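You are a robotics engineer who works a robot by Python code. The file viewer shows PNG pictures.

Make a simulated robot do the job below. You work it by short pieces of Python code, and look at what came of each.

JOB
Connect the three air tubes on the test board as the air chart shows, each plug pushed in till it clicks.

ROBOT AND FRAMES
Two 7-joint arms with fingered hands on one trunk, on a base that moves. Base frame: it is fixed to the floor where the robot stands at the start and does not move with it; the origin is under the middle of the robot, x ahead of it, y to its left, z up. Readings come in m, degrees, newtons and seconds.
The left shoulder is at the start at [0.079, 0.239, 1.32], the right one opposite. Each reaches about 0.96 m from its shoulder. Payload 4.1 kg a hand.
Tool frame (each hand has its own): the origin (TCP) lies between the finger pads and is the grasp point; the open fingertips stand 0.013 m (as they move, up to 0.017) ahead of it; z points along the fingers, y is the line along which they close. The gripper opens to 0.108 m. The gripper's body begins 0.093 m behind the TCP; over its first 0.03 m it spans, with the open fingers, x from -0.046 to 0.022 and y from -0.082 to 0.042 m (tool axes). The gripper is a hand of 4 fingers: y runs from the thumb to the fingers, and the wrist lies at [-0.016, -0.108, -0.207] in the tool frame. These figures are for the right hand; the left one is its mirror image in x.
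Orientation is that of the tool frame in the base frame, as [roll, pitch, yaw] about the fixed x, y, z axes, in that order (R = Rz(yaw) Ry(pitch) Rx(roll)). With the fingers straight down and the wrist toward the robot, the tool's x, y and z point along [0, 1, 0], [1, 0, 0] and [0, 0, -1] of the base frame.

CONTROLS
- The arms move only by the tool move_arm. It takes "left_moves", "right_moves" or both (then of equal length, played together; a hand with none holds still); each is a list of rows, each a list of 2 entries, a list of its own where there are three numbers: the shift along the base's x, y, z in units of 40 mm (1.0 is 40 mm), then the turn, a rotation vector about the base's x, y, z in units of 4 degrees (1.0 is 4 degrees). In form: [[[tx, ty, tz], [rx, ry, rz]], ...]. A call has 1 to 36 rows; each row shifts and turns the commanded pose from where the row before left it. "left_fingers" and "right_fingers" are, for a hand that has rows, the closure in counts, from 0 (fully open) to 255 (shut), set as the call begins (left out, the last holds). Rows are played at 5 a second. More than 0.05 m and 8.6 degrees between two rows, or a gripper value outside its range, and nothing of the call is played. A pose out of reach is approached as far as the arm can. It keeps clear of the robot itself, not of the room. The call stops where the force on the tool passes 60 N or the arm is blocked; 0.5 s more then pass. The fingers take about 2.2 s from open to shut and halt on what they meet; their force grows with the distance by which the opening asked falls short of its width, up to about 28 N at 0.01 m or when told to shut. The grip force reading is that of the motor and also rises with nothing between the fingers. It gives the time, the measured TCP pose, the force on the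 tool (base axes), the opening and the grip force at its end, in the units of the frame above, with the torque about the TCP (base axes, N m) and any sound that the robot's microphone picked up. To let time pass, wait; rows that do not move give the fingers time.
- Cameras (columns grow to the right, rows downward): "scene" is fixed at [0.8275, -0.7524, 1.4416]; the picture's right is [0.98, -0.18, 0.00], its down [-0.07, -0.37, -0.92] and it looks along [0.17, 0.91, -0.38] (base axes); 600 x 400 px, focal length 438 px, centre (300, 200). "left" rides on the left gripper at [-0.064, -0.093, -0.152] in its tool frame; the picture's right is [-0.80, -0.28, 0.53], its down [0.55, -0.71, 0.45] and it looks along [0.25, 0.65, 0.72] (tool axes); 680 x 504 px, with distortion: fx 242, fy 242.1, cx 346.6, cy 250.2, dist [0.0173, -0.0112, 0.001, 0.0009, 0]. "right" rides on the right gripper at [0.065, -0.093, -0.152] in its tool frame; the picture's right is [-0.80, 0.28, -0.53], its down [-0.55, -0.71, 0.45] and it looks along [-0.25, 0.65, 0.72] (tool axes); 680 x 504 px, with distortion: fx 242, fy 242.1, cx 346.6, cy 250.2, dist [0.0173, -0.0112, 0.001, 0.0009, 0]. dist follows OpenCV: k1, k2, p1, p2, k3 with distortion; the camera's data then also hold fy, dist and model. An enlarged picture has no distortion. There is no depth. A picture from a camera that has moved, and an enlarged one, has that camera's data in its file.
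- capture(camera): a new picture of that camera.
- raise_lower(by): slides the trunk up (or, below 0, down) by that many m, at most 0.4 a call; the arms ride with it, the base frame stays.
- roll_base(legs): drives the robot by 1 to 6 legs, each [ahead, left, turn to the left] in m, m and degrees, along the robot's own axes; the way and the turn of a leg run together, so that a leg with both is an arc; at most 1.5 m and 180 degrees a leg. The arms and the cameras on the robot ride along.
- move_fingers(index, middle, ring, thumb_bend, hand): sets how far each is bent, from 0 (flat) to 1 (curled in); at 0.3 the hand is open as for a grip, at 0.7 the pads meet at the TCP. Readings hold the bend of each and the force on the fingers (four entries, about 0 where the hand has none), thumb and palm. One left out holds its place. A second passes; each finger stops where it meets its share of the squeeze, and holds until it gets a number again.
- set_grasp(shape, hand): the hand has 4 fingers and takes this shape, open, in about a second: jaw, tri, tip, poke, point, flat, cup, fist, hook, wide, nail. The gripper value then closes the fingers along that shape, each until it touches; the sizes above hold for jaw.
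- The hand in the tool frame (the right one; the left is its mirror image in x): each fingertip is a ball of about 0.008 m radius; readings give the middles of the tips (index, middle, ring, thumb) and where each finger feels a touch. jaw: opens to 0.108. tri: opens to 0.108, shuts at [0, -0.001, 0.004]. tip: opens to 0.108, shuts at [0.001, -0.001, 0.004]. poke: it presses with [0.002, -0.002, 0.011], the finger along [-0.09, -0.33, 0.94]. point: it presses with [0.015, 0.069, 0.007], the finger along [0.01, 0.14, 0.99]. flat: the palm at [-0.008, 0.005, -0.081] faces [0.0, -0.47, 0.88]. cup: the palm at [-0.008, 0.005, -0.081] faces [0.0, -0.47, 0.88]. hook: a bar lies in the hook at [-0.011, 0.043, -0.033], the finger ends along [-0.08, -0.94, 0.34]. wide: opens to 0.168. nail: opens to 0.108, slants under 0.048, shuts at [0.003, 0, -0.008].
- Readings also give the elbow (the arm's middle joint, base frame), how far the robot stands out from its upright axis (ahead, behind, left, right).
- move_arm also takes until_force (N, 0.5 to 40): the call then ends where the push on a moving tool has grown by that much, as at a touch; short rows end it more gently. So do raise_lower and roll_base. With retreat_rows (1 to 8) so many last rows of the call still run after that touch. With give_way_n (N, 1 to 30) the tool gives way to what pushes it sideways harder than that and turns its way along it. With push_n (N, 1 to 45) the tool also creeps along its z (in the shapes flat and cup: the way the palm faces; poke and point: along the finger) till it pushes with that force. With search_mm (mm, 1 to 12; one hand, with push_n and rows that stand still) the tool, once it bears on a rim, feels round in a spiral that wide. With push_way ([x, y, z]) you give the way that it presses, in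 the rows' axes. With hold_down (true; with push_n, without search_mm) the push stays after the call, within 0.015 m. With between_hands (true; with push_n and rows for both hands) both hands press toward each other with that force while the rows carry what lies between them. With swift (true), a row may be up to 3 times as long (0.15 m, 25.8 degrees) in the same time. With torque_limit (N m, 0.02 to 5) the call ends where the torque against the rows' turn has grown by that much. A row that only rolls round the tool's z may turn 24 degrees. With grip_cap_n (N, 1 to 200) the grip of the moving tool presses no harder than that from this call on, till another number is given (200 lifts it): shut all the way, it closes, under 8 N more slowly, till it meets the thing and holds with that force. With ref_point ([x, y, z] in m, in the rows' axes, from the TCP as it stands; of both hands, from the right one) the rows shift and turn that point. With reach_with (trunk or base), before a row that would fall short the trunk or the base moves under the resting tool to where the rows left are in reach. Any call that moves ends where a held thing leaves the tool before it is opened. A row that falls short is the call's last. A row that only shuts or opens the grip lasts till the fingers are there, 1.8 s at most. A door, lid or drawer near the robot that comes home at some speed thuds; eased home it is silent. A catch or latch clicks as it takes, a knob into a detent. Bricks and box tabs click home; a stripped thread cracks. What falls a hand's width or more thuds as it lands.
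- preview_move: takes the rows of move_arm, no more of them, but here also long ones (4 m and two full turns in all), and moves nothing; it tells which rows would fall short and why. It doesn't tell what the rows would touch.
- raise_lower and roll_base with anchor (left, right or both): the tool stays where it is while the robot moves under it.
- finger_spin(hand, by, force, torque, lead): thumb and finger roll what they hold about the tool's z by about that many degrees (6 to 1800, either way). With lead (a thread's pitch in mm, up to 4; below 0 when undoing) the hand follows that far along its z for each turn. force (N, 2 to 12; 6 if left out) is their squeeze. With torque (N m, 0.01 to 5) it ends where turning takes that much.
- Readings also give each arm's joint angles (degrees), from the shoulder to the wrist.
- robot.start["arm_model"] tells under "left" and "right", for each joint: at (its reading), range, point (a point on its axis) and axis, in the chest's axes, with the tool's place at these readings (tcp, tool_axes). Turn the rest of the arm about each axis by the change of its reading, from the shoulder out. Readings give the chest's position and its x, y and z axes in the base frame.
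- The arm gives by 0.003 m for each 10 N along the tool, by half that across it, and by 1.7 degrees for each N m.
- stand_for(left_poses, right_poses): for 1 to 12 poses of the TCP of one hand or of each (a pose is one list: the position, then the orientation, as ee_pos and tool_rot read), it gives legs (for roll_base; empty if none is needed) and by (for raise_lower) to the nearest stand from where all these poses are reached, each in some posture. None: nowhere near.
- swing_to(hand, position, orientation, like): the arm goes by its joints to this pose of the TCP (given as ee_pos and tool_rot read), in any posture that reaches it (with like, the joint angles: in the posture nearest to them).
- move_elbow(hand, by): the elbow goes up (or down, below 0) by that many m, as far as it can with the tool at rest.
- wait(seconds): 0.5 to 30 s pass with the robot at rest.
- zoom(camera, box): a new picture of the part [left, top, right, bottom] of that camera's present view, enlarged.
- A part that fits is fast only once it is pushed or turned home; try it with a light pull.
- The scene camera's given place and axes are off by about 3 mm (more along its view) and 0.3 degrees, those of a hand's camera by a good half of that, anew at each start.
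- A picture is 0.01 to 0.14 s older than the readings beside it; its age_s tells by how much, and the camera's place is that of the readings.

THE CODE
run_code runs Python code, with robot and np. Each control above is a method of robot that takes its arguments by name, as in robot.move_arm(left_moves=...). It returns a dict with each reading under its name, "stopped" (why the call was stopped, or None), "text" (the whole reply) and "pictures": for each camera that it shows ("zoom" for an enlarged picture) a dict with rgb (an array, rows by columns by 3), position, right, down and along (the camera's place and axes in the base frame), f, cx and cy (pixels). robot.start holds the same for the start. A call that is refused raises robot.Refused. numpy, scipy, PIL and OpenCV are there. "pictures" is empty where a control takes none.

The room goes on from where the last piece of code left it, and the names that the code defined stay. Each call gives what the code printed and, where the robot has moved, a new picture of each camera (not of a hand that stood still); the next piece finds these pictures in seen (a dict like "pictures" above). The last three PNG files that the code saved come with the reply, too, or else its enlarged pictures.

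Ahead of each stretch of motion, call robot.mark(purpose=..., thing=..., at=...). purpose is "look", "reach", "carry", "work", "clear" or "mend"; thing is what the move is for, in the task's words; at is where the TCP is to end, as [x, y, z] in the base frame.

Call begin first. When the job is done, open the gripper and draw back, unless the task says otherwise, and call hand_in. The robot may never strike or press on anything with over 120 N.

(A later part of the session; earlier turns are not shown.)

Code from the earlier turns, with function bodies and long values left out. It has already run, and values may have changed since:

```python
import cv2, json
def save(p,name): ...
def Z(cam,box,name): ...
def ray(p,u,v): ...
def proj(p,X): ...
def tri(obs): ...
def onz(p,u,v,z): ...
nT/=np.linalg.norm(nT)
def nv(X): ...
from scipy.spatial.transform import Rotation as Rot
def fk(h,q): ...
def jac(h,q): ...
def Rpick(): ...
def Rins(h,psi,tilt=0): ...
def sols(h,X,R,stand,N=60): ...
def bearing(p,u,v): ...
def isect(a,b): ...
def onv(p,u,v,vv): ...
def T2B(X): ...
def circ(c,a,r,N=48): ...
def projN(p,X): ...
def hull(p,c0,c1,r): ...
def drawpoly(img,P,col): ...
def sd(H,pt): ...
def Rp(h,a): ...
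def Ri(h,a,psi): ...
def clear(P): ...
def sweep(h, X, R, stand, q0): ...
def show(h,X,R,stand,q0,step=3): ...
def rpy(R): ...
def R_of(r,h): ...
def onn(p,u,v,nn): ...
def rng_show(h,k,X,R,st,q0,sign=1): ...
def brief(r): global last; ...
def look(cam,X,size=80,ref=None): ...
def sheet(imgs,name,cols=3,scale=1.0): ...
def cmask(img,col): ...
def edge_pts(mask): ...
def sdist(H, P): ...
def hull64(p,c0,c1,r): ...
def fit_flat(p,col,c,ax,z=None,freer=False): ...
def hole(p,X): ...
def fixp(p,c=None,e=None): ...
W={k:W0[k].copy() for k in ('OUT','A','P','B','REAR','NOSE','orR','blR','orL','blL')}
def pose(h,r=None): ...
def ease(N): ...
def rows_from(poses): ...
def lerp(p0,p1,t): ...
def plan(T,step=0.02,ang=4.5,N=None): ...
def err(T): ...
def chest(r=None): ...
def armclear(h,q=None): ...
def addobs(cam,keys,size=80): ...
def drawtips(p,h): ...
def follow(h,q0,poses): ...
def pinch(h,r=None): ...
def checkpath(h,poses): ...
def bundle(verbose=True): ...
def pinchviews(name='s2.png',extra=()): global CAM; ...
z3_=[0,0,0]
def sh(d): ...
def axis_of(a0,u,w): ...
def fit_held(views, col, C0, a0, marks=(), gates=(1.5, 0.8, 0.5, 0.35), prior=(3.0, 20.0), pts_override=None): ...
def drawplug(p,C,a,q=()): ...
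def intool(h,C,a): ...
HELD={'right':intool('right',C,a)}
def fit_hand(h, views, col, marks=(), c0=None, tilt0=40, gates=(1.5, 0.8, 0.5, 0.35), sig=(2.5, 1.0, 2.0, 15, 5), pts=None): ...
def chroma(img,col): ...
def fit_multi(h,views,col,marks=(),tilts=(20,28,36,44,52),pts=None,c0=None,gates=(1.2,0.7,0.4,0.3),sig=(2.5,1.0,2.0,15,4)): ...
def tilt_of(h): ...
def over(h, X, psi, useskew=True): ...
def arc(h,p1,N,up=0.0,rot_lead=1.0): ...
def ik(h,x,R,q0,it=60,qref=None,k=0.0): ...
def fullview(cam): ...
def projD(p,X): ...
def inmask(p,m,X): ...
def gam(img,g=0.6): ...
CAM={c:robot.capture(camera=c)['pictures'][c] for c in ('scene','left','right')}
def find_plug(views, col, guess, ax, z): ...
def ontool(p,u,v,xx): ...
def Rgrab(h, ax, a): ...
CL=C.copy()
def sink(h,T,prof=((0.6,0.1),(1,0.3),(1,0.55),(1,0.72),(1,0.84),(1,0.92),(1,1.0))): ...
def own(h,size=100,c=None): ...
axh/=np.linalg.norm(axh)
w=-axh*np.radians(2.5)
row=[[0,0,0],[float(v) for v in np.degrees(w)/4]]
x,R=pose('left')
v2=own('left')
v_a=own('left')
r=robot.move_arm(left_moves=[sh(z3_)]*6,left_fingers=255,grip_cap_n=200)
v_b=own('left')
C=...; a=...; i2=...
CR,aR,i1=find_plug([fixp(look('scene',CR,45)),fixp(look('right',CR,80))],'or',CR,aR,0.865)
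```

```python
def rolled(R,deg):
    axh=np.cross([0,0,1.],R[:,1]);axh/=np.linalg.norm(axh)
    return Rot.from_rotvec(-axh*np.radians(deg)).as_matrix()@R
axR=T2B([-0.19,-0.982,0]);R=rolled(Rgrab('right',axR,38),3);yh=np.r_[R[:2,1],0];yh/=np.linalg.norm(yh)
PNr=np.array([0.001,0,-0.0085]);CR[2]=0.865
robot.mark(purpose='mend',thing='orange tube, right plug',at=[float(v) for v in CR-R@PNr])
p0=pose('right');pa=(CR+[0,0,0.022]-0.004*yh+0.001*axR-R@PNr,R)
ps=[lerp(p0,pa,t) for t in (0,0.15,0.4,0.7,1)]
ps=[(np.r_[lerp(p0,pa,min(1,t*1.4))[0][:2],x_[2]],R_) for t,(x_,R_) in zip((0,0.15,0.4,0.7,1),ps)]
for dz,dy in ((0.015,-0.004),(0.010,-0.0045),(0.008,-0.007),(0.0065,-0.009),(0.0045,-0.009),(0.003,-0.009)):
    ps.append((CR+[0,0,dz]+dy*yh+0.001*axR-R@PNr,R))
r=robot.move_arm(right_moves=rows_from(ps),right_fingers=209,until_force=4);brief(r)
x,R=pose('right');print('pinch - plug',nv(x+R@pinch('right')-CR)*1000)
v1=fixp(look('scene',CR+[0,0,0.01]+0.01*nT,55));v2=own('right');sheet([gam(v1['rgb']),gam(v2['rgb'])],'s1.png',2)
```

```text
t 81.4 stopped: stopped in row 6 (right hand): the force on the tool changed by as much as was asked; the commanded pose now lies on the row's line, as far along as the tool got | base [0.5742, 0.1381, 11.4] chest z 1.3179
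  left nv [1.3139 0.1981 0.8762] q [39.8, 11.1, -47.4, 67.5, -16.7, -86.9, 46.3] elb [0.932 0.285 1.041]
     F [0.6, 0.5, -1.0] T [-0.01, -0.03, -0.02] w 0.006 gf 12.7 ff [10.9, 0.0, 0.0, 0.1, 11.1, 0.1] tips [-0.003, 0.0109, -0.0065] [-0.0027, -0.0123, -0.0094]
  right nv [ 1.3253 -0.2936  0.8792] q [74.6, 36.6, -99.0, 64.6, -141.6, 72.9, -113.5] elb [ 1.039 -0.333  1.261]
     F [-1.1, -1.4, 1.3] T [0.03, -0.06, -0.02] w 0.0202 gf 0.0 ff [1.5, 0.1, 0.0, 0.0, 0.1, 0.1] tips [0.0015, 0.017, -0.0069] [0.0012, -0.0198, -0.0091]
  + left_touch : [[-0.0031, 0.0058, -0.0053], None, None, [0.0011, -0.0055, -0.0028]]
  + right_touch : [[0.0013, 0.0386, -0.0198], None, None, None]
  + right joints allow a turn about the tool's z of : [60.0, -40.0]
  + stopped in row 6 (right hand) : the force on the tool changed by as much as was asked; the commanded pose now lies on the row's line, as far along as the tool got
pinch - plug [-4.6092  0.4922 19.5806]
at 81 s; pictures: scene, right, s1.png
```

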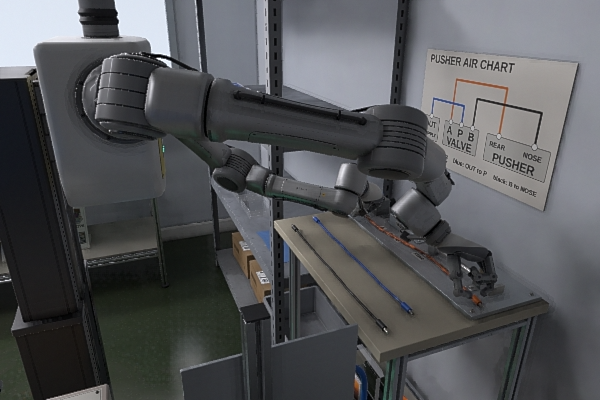

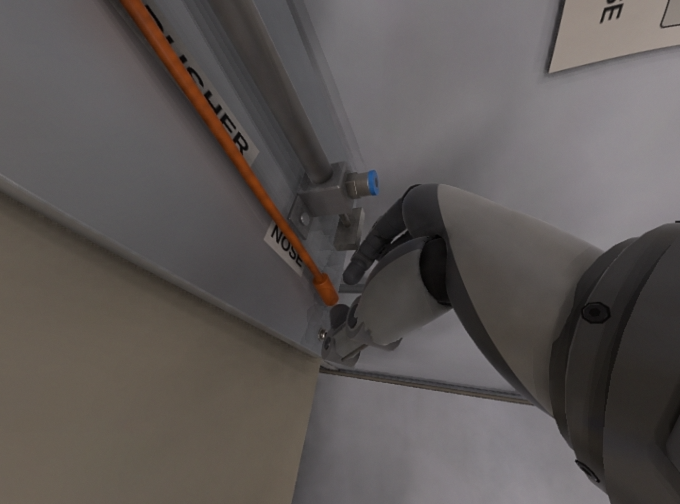

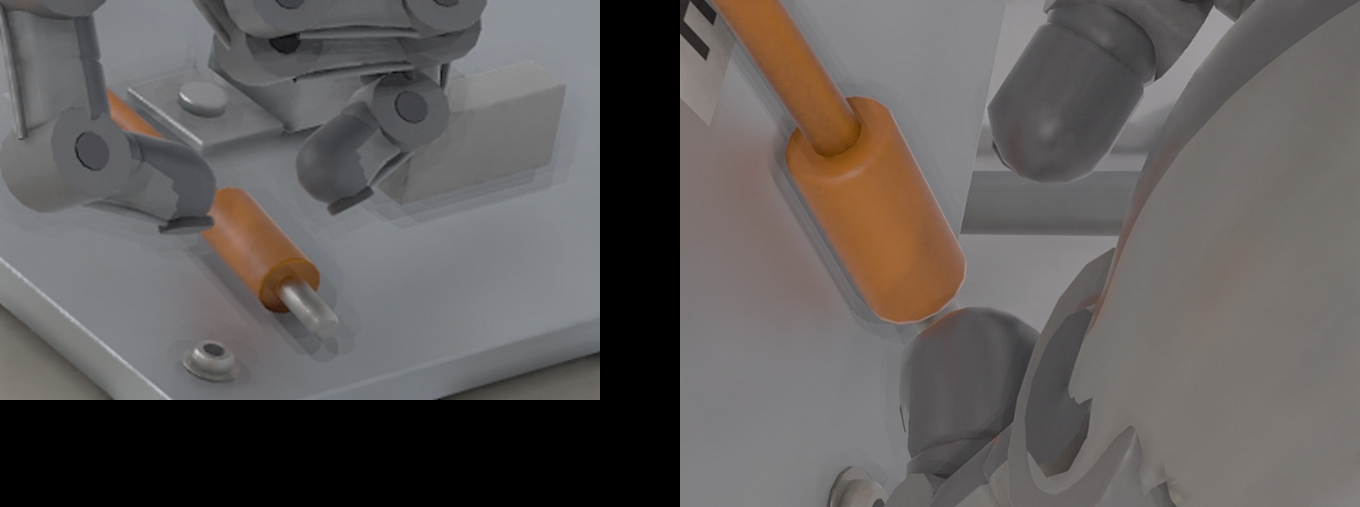

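```python
print('screw',nv(onz(v1,212,355,0.861)))
x,R=pose('right');pc=x+R@PNr;base=CR+0.001*axR;ps=[(x,R)]
for dz,dy in ((0.018,-0.0075),(0.0145,-0.009),(0.011,-0.009),(0.010,-0.0115),(0.0085,-0.013),(0.0065,-0.0135),(0.0045,-0.0135)):
    ps.append((base+[0,0,dz]+dy*yh-R@PNr,R))
r=robot.move_arm(right_moves=rows_from(ps),until_force=5);brief(r)
x,R=pose('right');print('pinch - plug',nv(x+R@pinch('right')-CR)*1000)
v1=fixp(look('scene',CR+[0,0,0.01],55));v2=own('right');sheet([gam(v1['rgb']),gam(v2['rgb'])],'s1.png',2)
```

```text
screw [ 1.3012 -0.3093  0.861 ]
t 83.3 stopped: stopped in row 7 (right hand): the force on the tool changed by as much as was asked; the commanded pose now lies on the row's line, as far along as the tool got | base [0.5742, 0.1381, 11.4] chest z 1.3179
  left nv [1.314  0.1982 0.8762] q [39.8, 11.1, -47.4, 67.5, -16.7, -87.0, 46.3] elb [0.932 0.285 1.041]
     F [0.4, 0.9, 0.3] T [-0.02, -0.01, 0.0] w 0.0064 gf 12.7 ff [10.9, 0.0, 0.0, 0.0, 10.8, 0.0] tips [-0.0021, 0.0097, -0.0066] [-0.0027, -0.0123, -0.0094]
  right nv [ 1.3153 -0.2925  0.8677] q [73.9, 36.4, -99.5, 65.8, -142.4, 73.2, -111.7] elb [ 1.037 -0.335  1.259]
     F [0.8, 0.3, 0.5] T [0.0, -0.02, 0.02] w 0.0215 gf 0.1 ff [0.0, 0.0, 0.0, 0.0, 0.0, 0.0] tips [0.0023, 0.0167, -0.0078] [0.0012, -0.0198, -0.0091]
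  + left_touch : [[-0.0022, 0.0063, -0.0071], None, None, [0.001, -0.0061, -0.0037]]
  + right joints allow a turn about the tool's z of : [60.0, -40.0]
  + stopped in row 7 (right hand) : the force on the tool changed by as much as was asked; the commanded pose now lies on the row's line, as far along as the tool got
pinch - plug [-14.6559   2.2513   8.1966]
at 83 s; pictures: scene, right, s1.png
```

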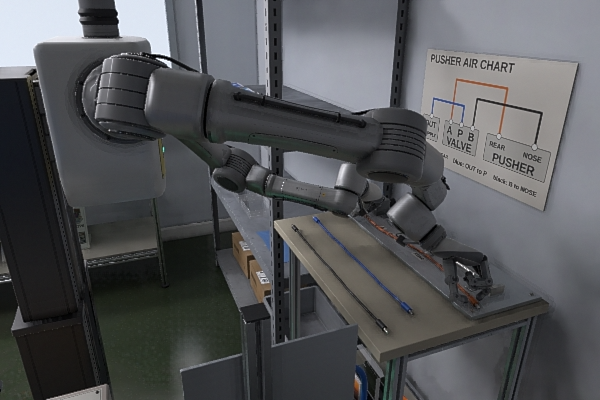

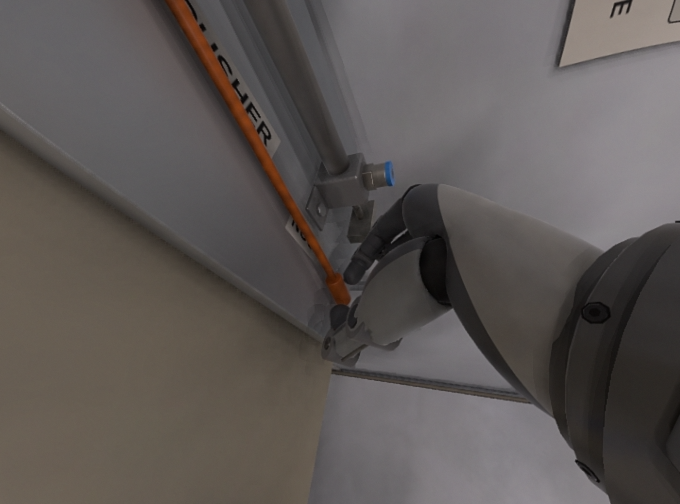

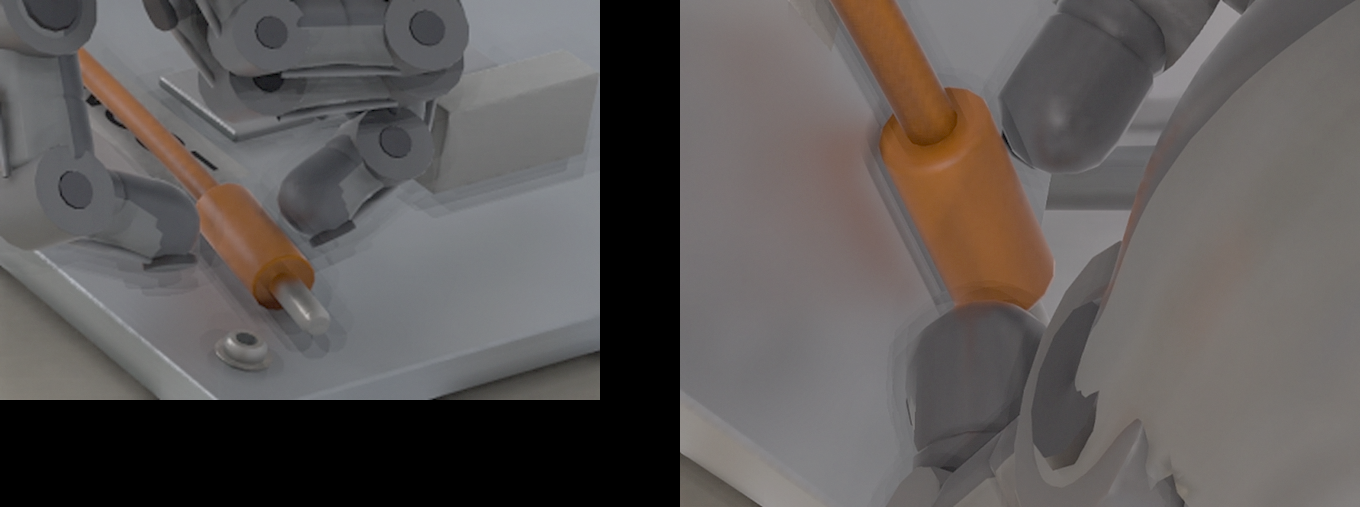

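```python
C,a,i1=find_plug([v1,v2],'or',CR-0.012*nT,axR,0.865)
x,R=pose('right');d=x+R@pinch('right')-C;print('pinch - plug',nv(d)*1000)
sheet(i1,'s1.png',2)
```

```text
flat [ 1.3202 -0.2876  0.865 ] [-0.151 -0.988  0.   ]
   flat [ 1.3196 -0.2867  0.865 ] [-0.208 -0.978  0.   ]
   -> [ 1.3201 -0.2876  0.8648] [-0.136 -0.991 -0.02 ]
pinch - plug [-5.3966  1.9806  8.36  ]
at 83 s; pictures: s1.png
```

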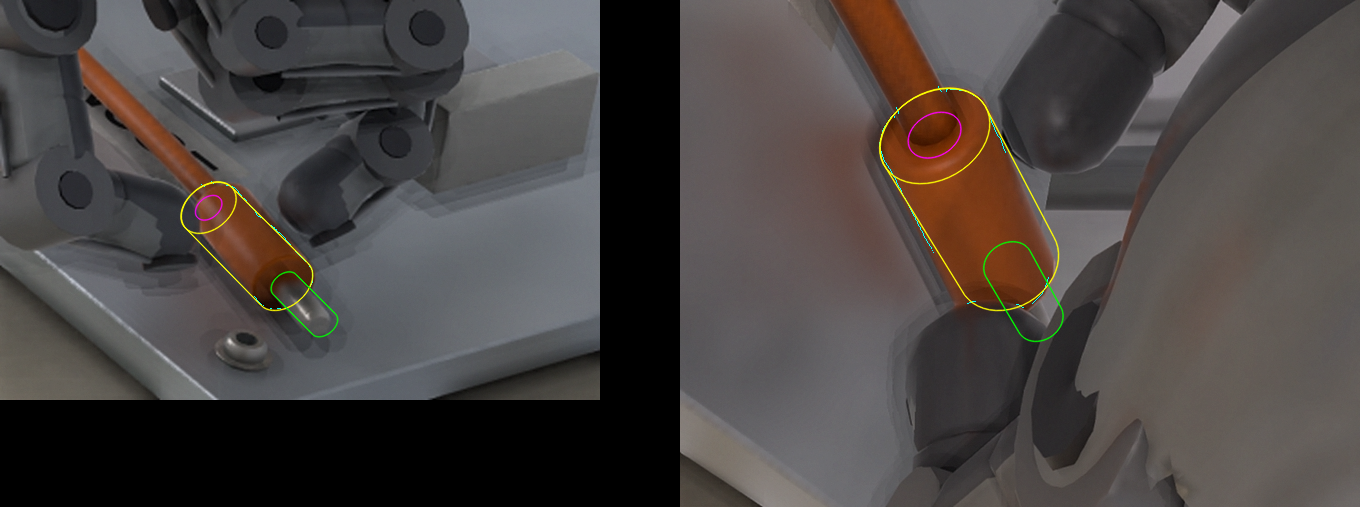

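```python
CR=C.copy()
r=robot.move_arm(right_moves=[sh(0.002*yh+[0,0,-0.0005]),sh(0.0005*yh+[0,0,-0.001]),sh(z3_),sh(z3_),sh(z3_)],push_n=4,push_way=[0,0,-1]);brief(r)
x,R=pose('right');print('pinch - plug',nv(x+R@pinch('right')-CR)*1000)
v1=fixp(look('scene',CR+[0,0,0.01],55));v2=own('right');sheet([gam(v1['rgb']),gam(v2['rgb'])],'s1.png',2)
```

```text
t 84.8 stopped: None | base [0.5742, 0.138, 11.4] chest z 1.3173
  left nv [1.3136 0.1983 0.8764] q [39.8, 11.1, -47.4, 67.4, -16.7, -86.9, 46.3] elb [0.935 0.283 1.04 ]
     F [0.3, 0.5, 0.4] T [0.02, 0.0, -0.01] w 0.0064 gf 12.3 ff [10.7, 0.0, 0.0, 0.0, 10.8, 0.2] tips [-0.0021, 0.0097, -0.0066] [-0.0027, -0.0123, -0.0094]
  right nv [ 1.317  -0.2922  0.8685] q [73.8, 36.3, -99.6, 65.4, -142.7, 73.0, -111.4] elb [ 1.038 -0.335  1.256]
     F [-3.4, -0.5, 2.7] T [0.1, -0.24, 0.04] w 0.0207 gf 0.1 ff [5.7, 0.0, 0.1, 0.0, 0.0, 0.1] tips [0.0023, 0.0167, -0.0078] [0.0012, -0.0198, -0.0091]
  + left_mean force : [0.03, 0.05, -0.33]
  + left_touch : [[-0.0036, 0.0054, -0.0061], None, None, [0.0011, -0.0062, -0.0044]]
  + right_mean force : [-3.65, -0.44, 4.78]
  + right_touch : [[0.0056, 0.0452, -0.0267], None, None, None]
  + right joints allow a turn about the tool's z of : [60.0, -40.0]
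pinch - plug [-3.7355  2.2556  9.1592]
at 85 s; pictures: scene, s1.png
```

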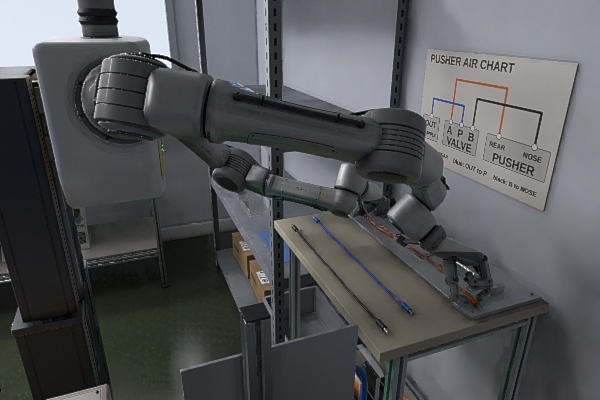

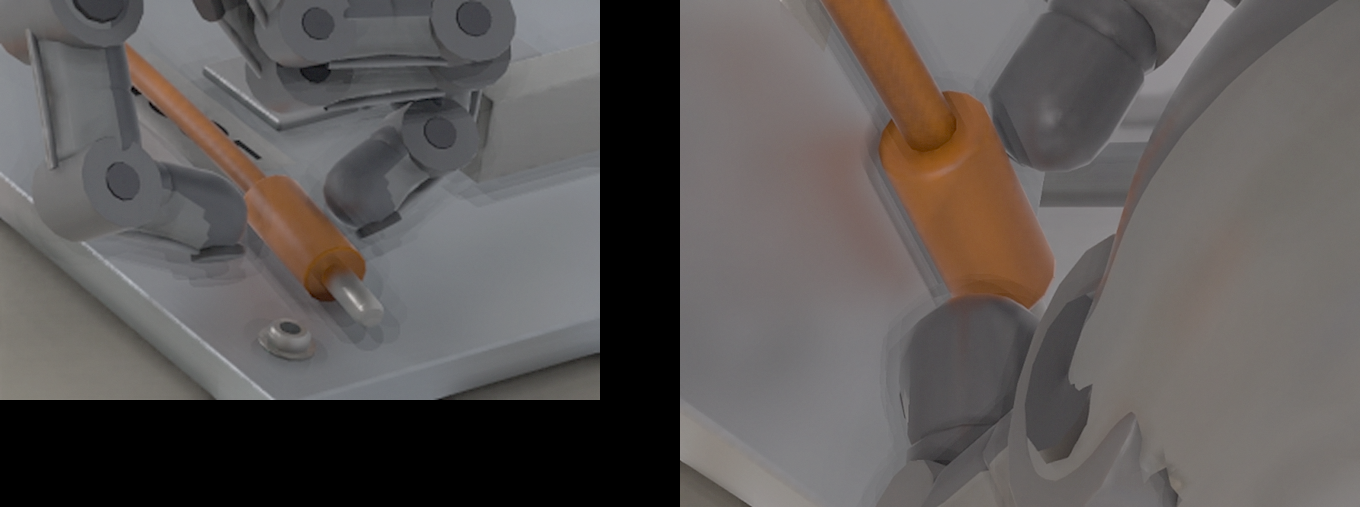

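```python
r=robot.move_arm(right_moves=[sh(-0.0025*yh+[0,0,0.0005]),sh(-0.002*yh),sh(-0.0015*yh+[0,0,-0.001]),sh(z3_),sh(z3_),sh(z3_),sh(z3_)],push_n=4,push_way=[0,0,-1]);brief(r)
x,R=pose('right');print('pinch - plug',nv(x+R@pinch('right')-CR)*1000)
v1=fixp(look('scene',CR+[0,0,0.01],55));v2=own('right');sheet([gam(v1['rgb']),gam(v2['rgb'])],'s1.png',2)
```

```text
t 86.7 stopped: None | base [0.5742, 0.1381, 11.4] chest z 1.3174
  left nv [1.3135 0.2004 0.8761] q [39.8, 11.1, -47.4, 67.4, -16.7, -86.9, 46.3] elb [0.935 0.283 1.04 ]
     F [-0.1, 0.3, -0.1] T [-0.02, 0.0, 0.0] w 0.0064 gf 12.7 ff [10.8, 0.1, 0.1, 0.1, 10.8, 0.1] tips [-0.0021, 0.0097, -0.0066] [-0.0027, -0.0123, -0.0094]
  right nv [ 1.3118 -0.2905  0.8649] q [73.6, 36.1, -99.8, 65.7, -142.6, 73.3, -111.3] elb [ 1.037 -0.332  1.255]
     F [-1.5, -0.7, 6.1] T [-0.02, 0.08, 0.03] w 0.0211 gf 0.0 ff [0.1, 0.0, 0.0, 0.0, 5.9, 0.1] tips [0.0015, 0.018, -0.008] [0.0009, -0.0177, -0.0096]
  + left_mean force : [0.23, -0.11, -0.02]
  + left_touch : [[-0.0029, 0.0055, -0.006], None, None, [0.0009, -0.0056, -0.0037]]
  + right_mean force : [-0.09, -0.08, 2.56]
  + right_touch : [None, None, None, [0.0049, -0.0143, 0.0001]]
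  + right joints allow a turn about the tool's z of : [60.0, -40.0]
pinch - plug [-7.2944  3.3735  6.2609]
at 87 s; pictures: scene, right, s1.png
```

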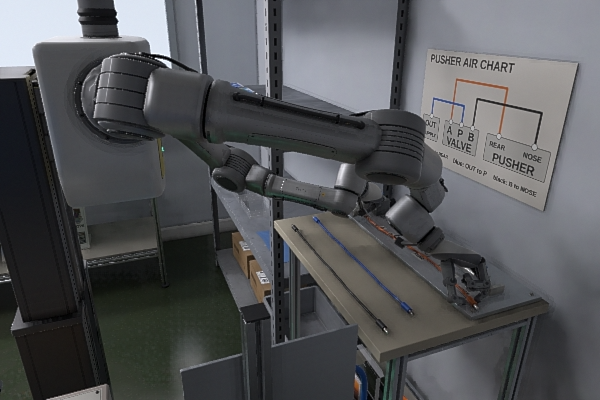

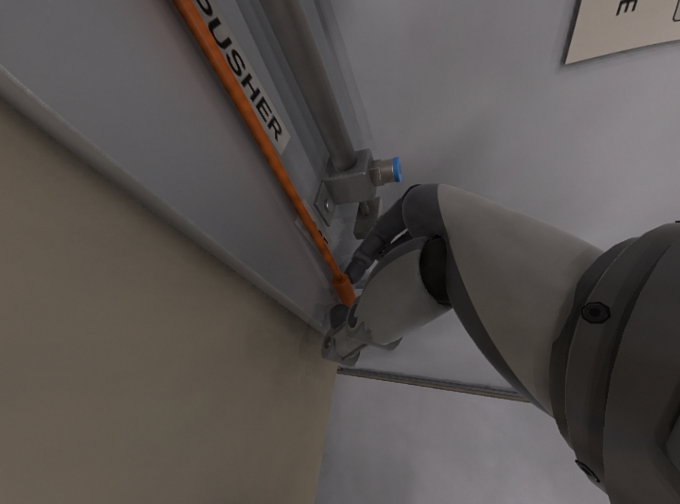

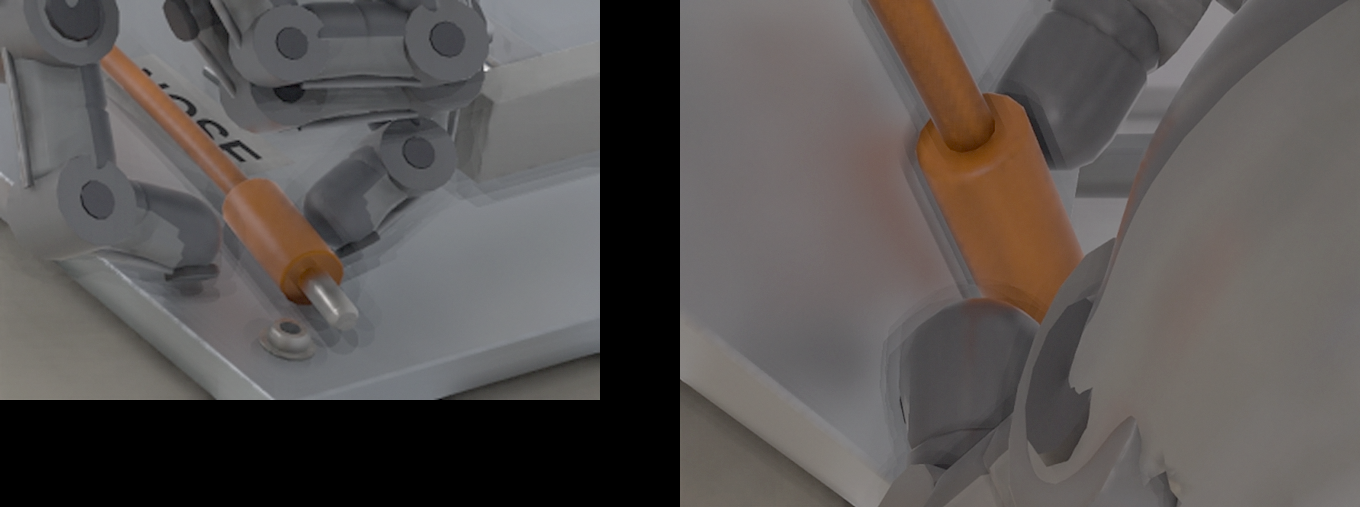

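```python
x,R=pose('right');axh=np.cross([0,0,1.],R[:,1]);axh/=np.linalg.norm(axh)
row=[[0,0,0],[float(v) for v in axh*1.5/4]]
r=robot.move_arm(right_moves=[row]+[sh(z3_)]*5,right_fingers=255,grip_cap_n=9,push_n=4,push_way=[0,0,-1],ref_point=[float(v) for v in R@np.array([0.005,-0.014,0.0])]);brief(r)
v1=fixp(look('scene',CR+[0,0,0.01],55))
r=robot.move_arm(right_moves=[sh([0,0,0.003]),sh([0,0,0.005]),sh([0,0,0.004]),sh(z3_)]);brief(r)
v1b=fixp(look('scene',CR+[0,0,0.015],55))
r=robot.move_arm(right_moves=[sh(z3_)]*6,right_fingers=255,grip_cap_n=200);brief(r)
v1c=fixp(look('scene',CR+[0,0,0.015],55));v2=own('right');sheet([gam(v['rgb']) for v in (v1,v1b,v1c,v2)],'s1.png',2)
```

```text
t 88.4 stopped: None | base [0.5742, 0.1381, 11.4] chest z 1.3185
  left nv [1.3137 0.2002 0.876 ] q [39.8, 11.1, -47.4, 67.5, -16.7, -86.9, 46.3] elb [0.931 0.287 1.041]
     F [0.6, 0.6, -0.3] T [0.02, 0.0, 0.01] w 0.0064 gf 12.0 ff [10.7, 0.0, 0.0, 0.0, 10.8, 0.0] tips [-0.0021, 0.0097, -0.0066] [-0.0027, -0.0123, -0.0094]
  right nv [ 1.3124 -0.2921  0.8652] q [73.6, 36.1, -99.5, 64.9, -141.2, 72.9, -113.2] elb [ 1.039 -0.332  1.254]
     F [0.3, -0.1, 2.8] T [0.05, -0.05, -0.02] w 0.01 gf 8.8 ff [9.1, 0.1, 0.1, 0.0, 6.9, 0.0] tips [0.0025, 0.0116, -0.0071] [0.0016, -0.0124, -0.0087]
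  + left_mean force : [0.06, 0.23, 0.01]
  + left_touch : [[-0.0031, 0.0063, -0.0063], None, None, [0.0004, -0.0064, -0.004]]
  + right_mean force : [0.25, -0.39, 3.95]
  + right_touch : [[0.0049, 0.0076, -0.0051], None, None, [0.0008, -0.0056, -0.0063]]
  + right joints allow a turn about the tool's z of : [60.0, -40.0]
t 89.7 stopped: None | base [0.5742, 0.1381, 11.4] chest z 1.3181
  left nv [1.3139 0.2001 0.8759] q [39.8, 11.1, -47.4, 67.6, -16.7, -87.0, 46.3] elb [0.931 0.287 1.041]
     F [0.2, 0.2, 0.1] T [0.01, 0.01, 0.01] w 0.0064 gf 12.3 ff [10.7, 0.0, 0.1, 0.0, 10.7, 0.0] tips [-0.0021, 0.0097, -0.0066] [-0.0027, -0.0123, -0.0094]
  right nv [ 1.3104 -0.2938  0.8756] q [74.6, 37.1, -99.5, 66.6, -140.6, 73.7, -113.4] elb [ 1.037 -0.333  1.264]
     F [-0.7, -0.1, -0.5] T [0.0, 0.0, 0.01] w 0.0091 gf 4.5 ff [2.8, 0.0, 0.1, 0.1, 2.8, 0.0] tips [0.0028, 0.0128, -0.0088] [0.0016, -0.0124, -0.0087]
  + left_touch : [[-0.0028, 0.0064, -0.0063], None, None, [0.0009, -0.0063, -0.0038]]
  + right_touch : [[0.0034, 0.0066, -0.0071], None, None, [0.0017, -0.005, -0.0067]]
  + right joints allow a turn about the tool's z of : [60.0, -40.0]
t 91.4 stopped: None | base [0.5742, 0.1381, 11.4] chest z 1.3181
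  left nv [1.3139 0.2001 0.8758] q [39.8, 11.1, -47.4, 67.6, -16.7, -87.0, 46.3] elb [0.931 0.287 1.041]
     F [0.1, 0.2, 0.3] T [-0.01, 0.0, 0.02] w 0.0064 gf 12.8 ff [10.5, 0.0, 0.0, 0.0, 10.7, 0.0] tips [-0.0021, 0.0097, -0.0066] [-0.0027, -0.0123, -0.0094]
  right nv [ 1.3104 -0.2938  0.8755] q [74.6, 37.1, -99.5, 66.6, -140.6, 73.7, -113.4] elb [ 1.037 -0.333  1.264]
     F [-0.7, 0.3, -0.1] T [0.02, 0.01, -0.01] w 0.0071 gf 12.9 ff [9.9, 0.1, 0.0, 0.0, 10.0, 0.0] tips [0.0028, 0.0108, -0.0082] [0.0016, -0.0124, -0.0087]
  + left_mean force : [-0.06, 0.19, -0.15]
  + left_touch : [[-0.003, 0.0058, -0.0044], None, None, [0.0008, -0.0056, -0.0034]]
  + right_mean force : [0.09, -0.16, 0.02]
  + right_touch : [[0.0025, 0.0065, -0.0064], None, None, [0.0007, -0.0059, -0.0046]]
  + right joints allow a turn about the tool's z of : [60.0, -40.0]
at 91 s; pictures: scene, right, s1.png
```

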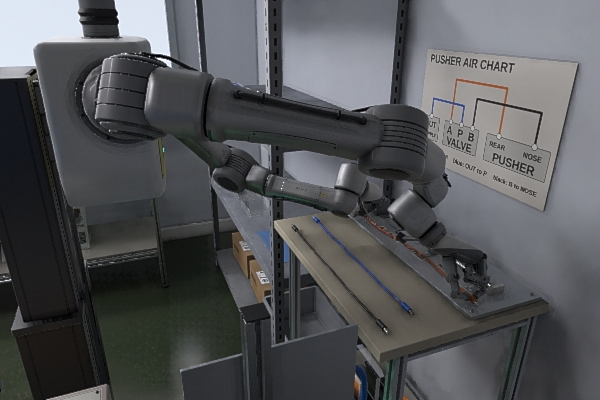

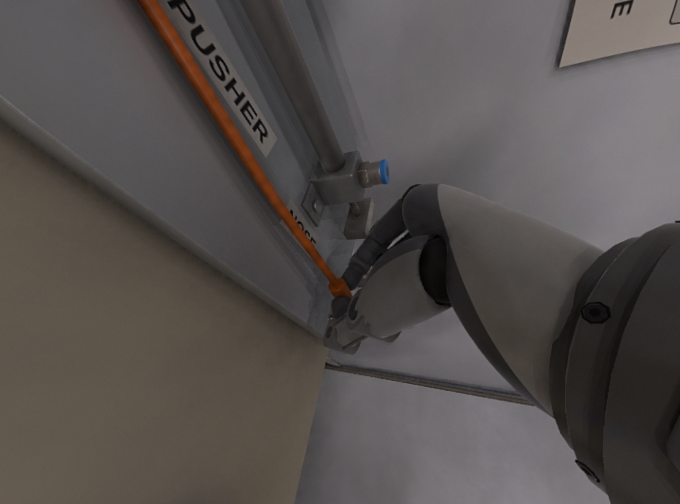

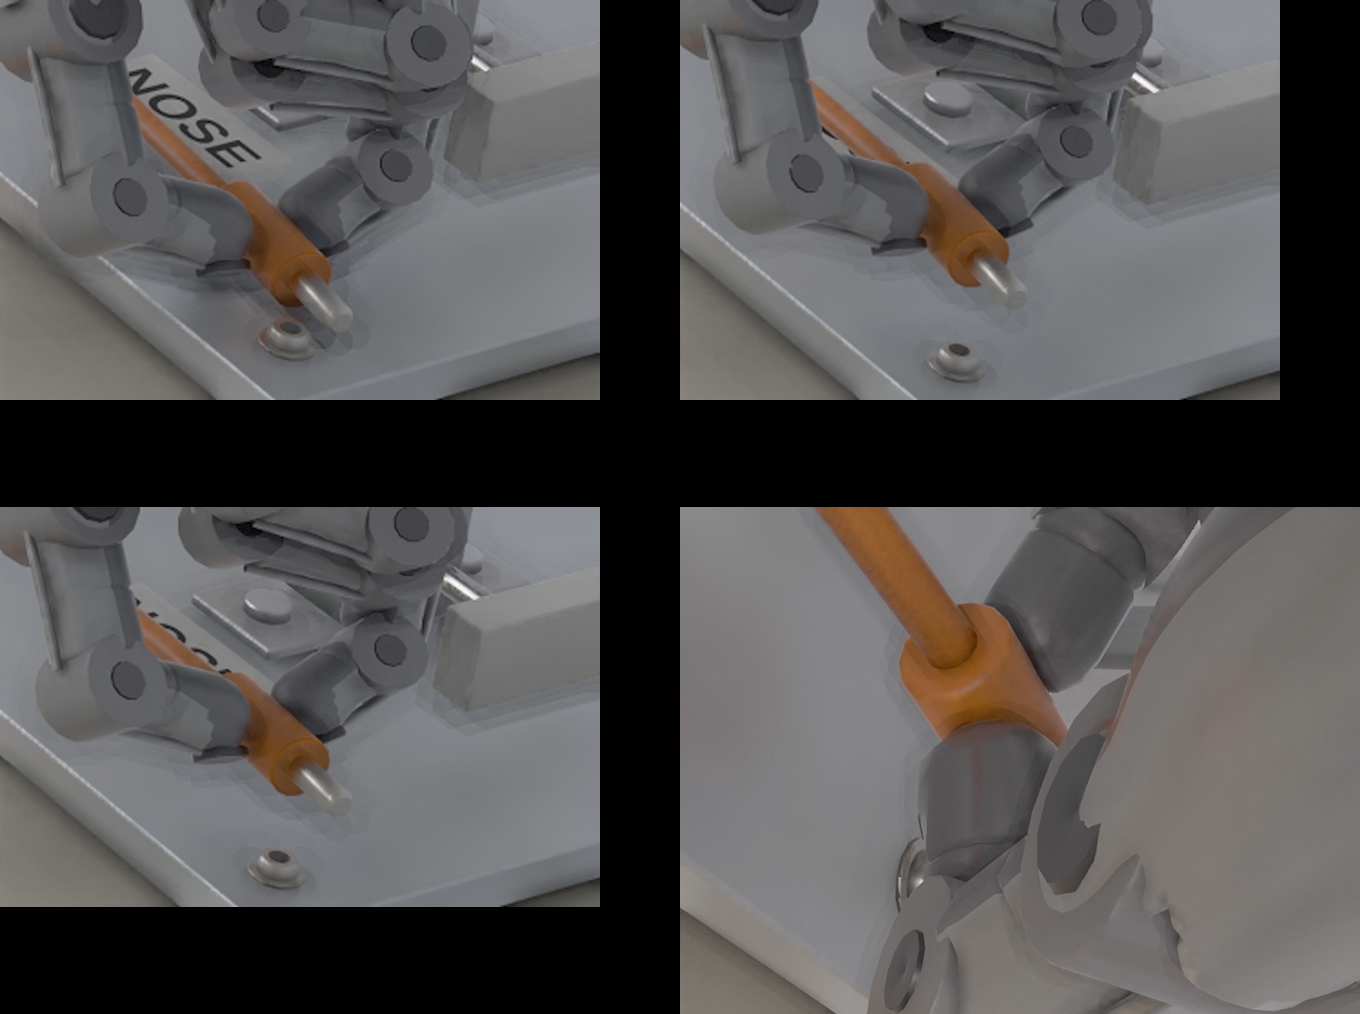

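```python
def cmask(img,col):
    f=cv2.GaussianBlur(img,(0,0),0.8).astype(float);R_,G_,B_=f[...,0],f[...,1],f[...,2];S=R_+G_+B_+1
    if col=='or': return ((R_-B_)/S>0.22)&(R_-B_>24)
    if col=='bl': return ((B_-R_)/S>0.15)&(B_-R_>18)
    if col=='bk': return (S<150)&((R_-B_)/S<0.035)
C,a,i1=fit_multi('right',[v2,v1c],'or',tilts=(20,28,36),marks=[(v1c,0.026,340,294,2),(v2,-0.013,273,140,3)],c0=[3,0,-4],sig=(2.5,1.0,2.0,15,8));print(nv(C),nv(a));PR=(C,a)
v_b=own('left')
C,a,i2=fit_multi('left',[v_b],'or',tilts=(18,26,34),marks=[],c0=[-5,-0.4,-3.7],sig=(1.5,1.0,1.5,15,8));print(nv(C),nv(a));PL=(C,a)
sheet(i1+i2,'s1.png',3,0.9)
print('span',np.linalg.norm(PL[0]-PR[0]))
x,R=pose('right')
print('ring',ontool(v1c,412,524-507,-0.035))
# planar elastica with rigid plugs, ends free of moment: span against end angle
from scipy.integrate import solve_ivp
from scipy.optimize import brentq
Lt=0.461;EI=0.0034
def shoot(th0,P,M0=0.0,w=0.0):
    V=w*Lt/2;e=0.013
    M=M0-P*e*np.sin(th0)+V*e*np.cos(th0)
    f=lambda s,y:[y[1]/EI,-P*np.sin(y[0])+(V-w*s)*np.cos(y[0]),np.cos(y[0]),np.sin(y[0])]
    return solve_ivp(f,(0,Lt/2),[th0,M,e*np.cos(th0),e*np.sin(th0)],rtol=1e-8,atol=1e-10).y[:,-1]
TH=np.array([1,5,10,15,20,30,40,50,60,70,80,90,100]);SP=[]
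for th in TH:
    P=brentq(lambda P:shoot(np.radians(th),P)[0],0.05,0.45);y=shoot(np.radians(th),P);SP.append(2*y[2])
    P2=brentq(lambda P:shoot(np.radians(th),P,0,0.25)[0],0.05,8.0 if th<15 else 1.0) if th>25 else np.nan
    print(th,round(2*y[2],4),round(y[3],3),round(P,3), '' if th<=25 else np.round(shoot(np.radians(th),P2,0,0.25)[2:]*[2,1],3))
SP=np.array(SP)
```

```text
right plug in tool: centre [ 4.   1.8 -3.3] axis [-0.805 -0.007  0.593] tilt 36.4 skew -0.4
[ 1.3131 -0.289   0.8757] [-0.2014 -0.9791  0.0302]
left plug in tool: centre [-5.7 -0.2 -3.5] axis [0.855 0.078 0.513] tilt 30.9 skew 4.5
[1.3145 0.1934 0.8754] [-0.0416  0.9964  0.0744]
span 0.48242087179806126
ring [-35.      20.7515 -38.1575]
1 0.487 0.003 0.142 
5 0.4861 0.014 0.142 
10 0.4833 0.027 0.142 
15 0.4786 0.04 0.143 
20 0.4722 0.054 0.144 
30 0.4539 0.079 0.147 [0.453 0.08 ]
40 0.4288 0.103 0.151 [0.428 0.104]
50 0.3973 0.125 0.156 [0.397 0.125]
60 0.3601 0.145 0.163 [0.36  0.145]
70 0.3178 0.162 0.172 [0.318 0.161]
80 0.2713 0.176 0.183 [0.273 0.175]
90 0.2212 0.186 0.198 [0.223 0.185]
100 0.1684 0.193 0.215 [0.172 0.192]
at 91 s; pictures: s1.png
```

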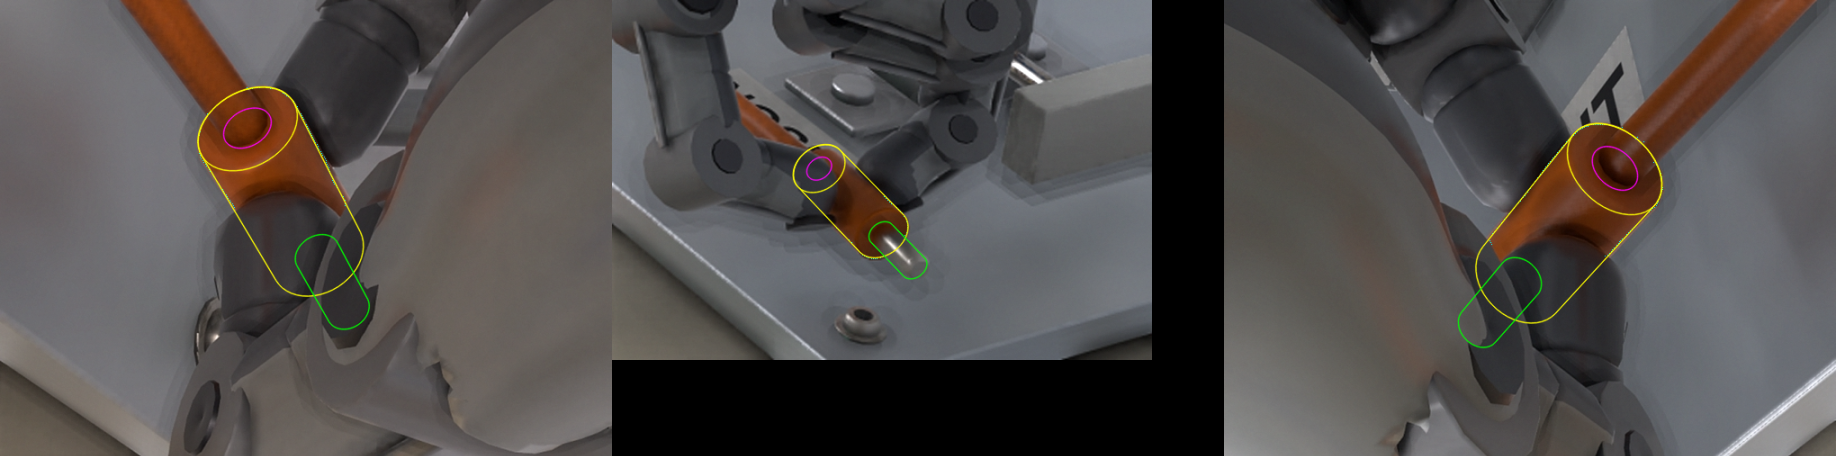

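```python
HELD['left']=(np.array([-0.0053,-0.0003,-0.0036]),np.array([np.cos(np.radians(28)),0,np.sin(np.radians(28))]))
def smooth(t): t=np.clip(t,0,1);return t*t*(3-2*t)
def minrot(a,b):
    w=np.cross(a,b);s=np.linalg.norm(w)
    return np.eye(3) if s<1e-9 else Rot.from_rotvec(w/s*np.arctan2(s,a@b)).as_matrix()
def archpath(TG,S,Lspan=0.487,zs=(0.0,0.7),ns=(0.35,1.0),zup=0.006):
    # TG: final tool poses; S: list of path parameters 0..1. Both plugs follow the tube's moment-free arch.
    st={}
    for h in TG:
        x,R=pose(h);c,d=HELD[h];st[h]=(x+R@c,R@d,R,TG[h][0]+TG[h][1]@c,TG[h][1]@d)
    m0=(st['left'][0]+st['right'][0])/2;m1=(st['left'][3]+st['right'][3])/2
    ch0=st['left'][0]-st['right'][0];ch1=st['left'][3]-st['right'][3];sp0,sp1=np.linalg.norm(ch0),np.linalg.norm(ch1)
    th0={h:np.degrees(np.arcsin(-st[h][1][2])) for h in TG};thm=np.mean(list(th0.values()))
    nat=lambda th:np.interp(th,TH,SP)+(Lspan-0.487)
    def frames(s):
        th=thm+(90-thm)*s
        sp=nat(max(th,0))+(sp0-nat(max(thm,0)))*(1-smooth(s/0.3))+(sp1-nat(90))*smooth((s-0.6)/0.4)
        u=ch0/sp0+(ch1/sp1-ch0/sp0)*smooth(s);u/=np.linalg.norm(u)
        a,b=nv(m0),nv(m1)
        m=T2B([a[0]+(b[0]-a[0])*smooth((s-ns[0])/(ns[1]-ns[0])),a[1]+(b[1]-a[1])*smooth(s),a[2]+(b[2]-a[2])*np.sin(np.pi/2*np.clip((s-zs[0])/(zs[1]-zs[0]),0,1))+zup*np.sin(np.pi*s)])
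        o={}
        for h,sg in (('left',1),('right',-1)):
            uh=np.r_[u[:2],0]*sg;uh/=np.linalg.norm(uh)
            t=np.radians(th0[h]+(90-th0[h])*s);ax=np.cos(t)*uh-np.sin(t)*np.array([0,0,1.])
            u0=np.r_[ch0[:2],0]*sg;u0/=np.linalg.norm(u0);t0=np.radians(th0[h]);ax0=np.cos(t0)*u0-np.sin(t0)*np.array([0,0,1.])
            ax=ax+(st[h][1]-ax0)*(1-smooth(s/0.35))+(st[h][4]-np.array([0,0,-1.]))*smooth(s);ax/=np.linalg.norm(ax)
            o[h]=(m+sg*u*sp/2,ax)
        return o
    G=np.linspace(0,1,201);FR=[frames(s) for s in G];out={}
    for h in TG:
        Rs=[st[h][2]]
        for f0,f1 in zip(FR[:-1],FR[1:]): Rs.append(minrot(f0[h][1],f1[h][1])@Rs[-1])
        tw=Rot.from_matrix(TG[h][1]@Rs[-1].T).as_rotvec()@FR[-1][h][1];print(h,'twist',round(np.degrees(tw)))
        ps=[]
        for s in S:
            i=int(round(s*200));C,ax=FR[i][h];R=Rot.from_rotvec(ax*tw*smooth((G[i]-0.1)/0.9)).as_matrix()@Rs[i]
            ps.append((C-R@HELD[h][0],R))
        out[h]=ps
    return out
TG={'left':over('left',W['A']+[0,0,0.016],35),'right':over('right',W['REAR']+[0,0,0.016],25)}
S=np.r_[0.45*ease(13),0.45+0.55*ease(17)[1:]]
PATH=archpath(TG,S)
for h in TG:
    qs=checkpath(h,PATH[h]);print(np.round(qs[::5]))
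for i in range(0,len(S),3):
    cs=[nv(PATH[h][i][0]+PATH[h][i][1]@HELD[h][0]) for h in TG];print(round(S[i],2),cs[0],cs[1],round(np.linalg.norm(cs[0]-cs[1]),3),[np.round(nv(PATH[h][i][1]@HELD[h][1]),2) for h in TG])
mv={h+'_moves':rows_from(PATH[h]) for h in TG}
print([np.round(np.max([np.linalg.norm(r_[k]) for r_ in mv[m_]]),2) for m_ in mv for k in (0,1)])
print(robot.preview_move(**mv)['text'][:200])
```

```text
left twist -49
right twist 60
left end q [ 25. -13.  -3.  73. -42. -35. 108.] min clear (0.017, 'rpost')
[[ 40.  11. -47.  68. -17. -87.  46.]
 [ 36.  16. -39.  82.  -9. -83.  44.]
 [ 27.  18. -30.  95.  -6. -70.  50.]
 [ 24.  16. -26.  96. -10. -62.  58.]
 [ 21.   7. -18.  89. -23. -49.  75.]
 [ 23.  -8.  -7.  77. -40. -38.  98.]
 [ 25. -13.  -3.  73. -42. -35. 108.]]
right end q [  79.   28.  -99.   76. -159.   71.   -1.] min clear (0.106, 'table')
[[  75.   37. -100.   67. -141.   74. -113.]
 [  75.   48.  -96.   78. -139.   63. -110.]
 [  70.   57.  -88.   93. -155.   55.  -88.]
 [  68.   56.  -85.   97. -164.   59.  -71.]
 [  87.   40. -116.   92. -164.   67.  -20.]
 [  81.   31. -104.   80. -160.   73.   -7.]
 [  79.   28.  -99.   76. -159.   71.   -1.]]
0.0 [1.3144 0.1937 0.8757] [ 1.3131 -0.289   0.8757] 0.483 [array([-0.12,  0.99,  0.12]), array([-0.2 , -0.98,  0.03])]
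0.08 [1.3144 0.1949 0.8904] [ 1.3131 -0.2881  0.8903] 0.483 [array([-0.11,  0.99, -0.01]), array([-0.18, -0.98, -0.09])]
0.2 [1.3143 0.1984 0.9138] [ 1.3132 -0.2795  0.9133] 0.478 [array([-0.05,  0.97, -0.22]), array([-0.08, -0.95, -0.29])]
0.34 [1.3143 0.1997 0.9355] [ 1.3132 -0.2591  0.9343] 0.459 [array([ 0.  ,  0.9 , -0.43]), array([-0.  , -0.87, -0.48])]
0.43 [1.3177 0.1986 0.9479] [ 1.3166 -0.2384  0.9462] 0.437 [array([ 0.  ,  0.82, -0.58]), array([-0.  , -0.79, -0.62])]
0.49 [1.3224 0.1973 0.9527] [ 1.3214 -0.2269  0.9507] 0.424 [array([ 0.  ,  0.76, -0.64]), array([-0.  , -0.73, -0.68])]
0.58 [1.3352 0.1929 0.9589] [ 1.3343 -0.203   0.9565] 0.396 [array([ 0.  ,  0.65, -0.76]), array([-0.  , -0.62, -0.78])]
0.7 [1.3558 0.1789 0.9609] [ 1.3549 -0.1653  0.9582] 0.344 [array([ 0.  ,  0.48, -0.88]), array([-0.  , -0.45, -0.89])]
0.83 [1.3748 0.1536 0.9591] [ 1.3742 -0.1218  0.9566] 0.275 [array([ 0.  ,  0.28, -0.96]), array([-0.  , -0.27, -0.96])]
0.94 [1.3851 0.1281 0.957 ] [ 1.3846 -0.0874  0.9549] 0.216 [array([ 0.  ,  0.11, -0.99]), array([-0.  , -0.1 , -0.99])]
1.0 [1.3871 0.1123 0.9557] [ 1.3867 -0.0699  0.9539] 0.182 [array([ 0., -0., -1.]), array([-0.,  0., -1.])]
[np.float64(0.29), np.float64(1.37), np.float64(0.44), np.float64(1.46)]
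every row is in reach
left fingertips at the last pose, as now bent (base frame): [[1.339, 0.391, 0.956], [1.284, 0.402, 0.971], [1.269, 0.406, 0.959], [1.329, 0.371, 0.956]]
right fingertips at the l
at 91 s; pictures: scene
```

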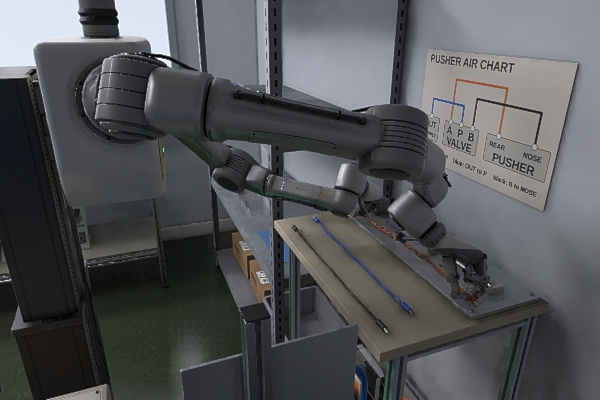

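```python
import inspect
def archpath(TG,S,Lspan=0.487,zs=(0.0,0.7),ns=(0.35,1.0),zup=0.006,tws=(0.0,0.75),vs=(0.15,1.0)):
    st={}
    for h in TG:
        x,R=pose(h);c,d=HELD[h];st[h]=(x+R@c,R@d,R,TG[h][0]+TG[h][1]@c,TG[h][1]@d)
    m0=(st['left'][0]+st['right'][0])/2;m1=(st['left'][3]+st['right'][3])/2
    ch0=st['left'][0]-st['right'][0];ch1=st['left'][3]-st['right'][3];sp0,sp1=np.linalg.norm(ch0),np.linalg.norm(ch1)
    th0={h:np.degrees(np.arcsin(-st[h][1][2])) for h in TG};thm=np.mean(list(th0.values()))
    nat=lambda th:np.interp(th,TH,SP)+(Lspan-0.487)
    ph=lambda s,ab:smooth((s-ab[0])/(ab[1]-ab[0]))
    def frames(s):
        th=thm+(90-thm)*s
        sp=nat(max(th,0))+(sp0-nat(max(thm,0)))*(1-smooth(s/0.3))+(sp1-nat(90))*smooth((s-0.6)/0.4)
        u=ch0/sp0+(ch1/sp1-ch0/sp0)*smooth(s);u/=np.linalg.norm(u)
        a,b=nv(m0),nv(m1)
        m=T2B([a[0]+(b[0]-a[0])*ph(s,ns),a[1]+(b[1]-a[1])*ph(s,vs),a[2]+(b[2]-a[2])*np.sin(np.pi/2*np.clip((s-zs[0])/(zs[1]-zs[0]),0,1))+zup*np.sin(np.pi*s)])
        o={}
        for h,sg in (('left',1),('right',-1)):
            uh=np.r_[u[:2],0]*sg;uh/=np.linalg.norm(uh)
            t=np.radians(th0[h]+(90-th0[h])*s);ax=np.cos(t)*uh-np.sin(t)*np.array([0,0,1.])
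            u0=np.r_[ch0[:2],0]*sg;u0/=np.linalg.norm(u0);t0=np.radians(th0[h]);ax0=np.cos(t0)*u0-np.sin(t0)*np.array([0,0,1.])
            ax=ax+(st[h][1]-ax0)*(1-smooth(s/0.35))+(st[h][4]-np.array([0,0,-1.]))*smooth(s);ax/=np.linalg.norm(ax)
            o[h]=(m+sg*u*sp/2,ax)
        return o
    G=np.linspace(0,1,401);FR=[frames(s) for s in G];out={}
    for h in TG:
        Rs=[st[h][2]]
        for f0,f1 in zip(FR[:-1],FR[1:]): Rs.append(minrot(f0[h][1],f1[h][1])@Rs[-1])
        tw=Rot.from_matrix(TG[h][1]@Rs[-1].T).as_rotvec()@FR[-1][h][1]
        ps=[]
        for s in S:
            i=int(round(s*400));C,ax=FR[i][h];R=Rot.from_rotvec(ax*tw*ph(G[i],tws)).as_matrix()@Rs[i]
            ps.append((C-R@HELD[h][0],R))
        out[h]=ps
    return out
TG={'left':over('left',W['A']+[0,0,0.016],32),'right':over('right',W['REAR']+[0,0,0.016],25)}
S=np.r_[0.45*ease(14),0.45+0.55*ease(17)[1:]]
PATH=archpath(TG,S,tws=(0.0,0.7),vs=(0.25,1.0))
for h in TG:
    qs=checkpath(h,PATH[h]);print(np.round(qs[::3]))
mv={h+'_moves':rows_from(PATH[h]) for h in TG}
print([np.round(np.max([np.linalg.norm(r_[k]) for r_ in mv[m_]]),2) for m_ in mv for k in (0,1)])
print(robot.preview_move(**mv)['text'][:40])
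```

```text
left end q [ 26.  -2. -20.  72. -42. -44. 128.] min clear (0.044, 'rpost')
[[ 40.  11. -47.  68. -17. -87.  46.]
 [ 38.  13. -44.  74. -15. -85.  46.]
 [ 32.  17. -41.  85. -16. -78.  51.]
 [ 26.  18. -38.  91. -24. -67.  63.]
 [ 22.  15. -35.  90. -36. -60.  78.]
 [ 21.  13. -33.  89. -42. -58.  86.]
 [ 20.  10. -30.  85. -49. -55.  98.]
 [ 22.   7. -27.  80. -52. -54. 111.]
 [ 24.   4. -24.  77. -48. -50. 117.]
 [ 25.   1. -21.  74. -44. -47. 123.]
 [ 26.  -1. -20.  72. -42. -45. 127.]]
right end q [  80.   27. -101.   75. -157.   70.    1.] min clear (0.106, 'table')
[[  75.   37. -100.   67. -141.   74. -113.]
 [  75.   42.  -98.   73. -141.   70. -110.]
 [  74.   50.  -97.   85. -151.   66.  -96.]
 [  85.   48. -117.   95. -164.   66.  -58.]
 [  91.   38. -131.   96. -164.   75.  -27.]
 [  90.   37. -128.   95. -164.   79.  -22.]
 [  87.   35. -123.   92. -163.   84.  -16.]
 [  85.   32. -116.   86. -160.   85.  -10.]
 [  83.   30. -110.   81. -158.   79.   -7.]
 [  82.   28. -105.   77. -157.   74.   -3.]
 [  81.   28. -102.   75. -157.   70.   -0.]]
[np.float64(0.25), np.float64(1.51), np.float64(0.49), np.float64(1.64)]
every row is in reach
left fingertips at
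at 91 s; pictures: scene
```

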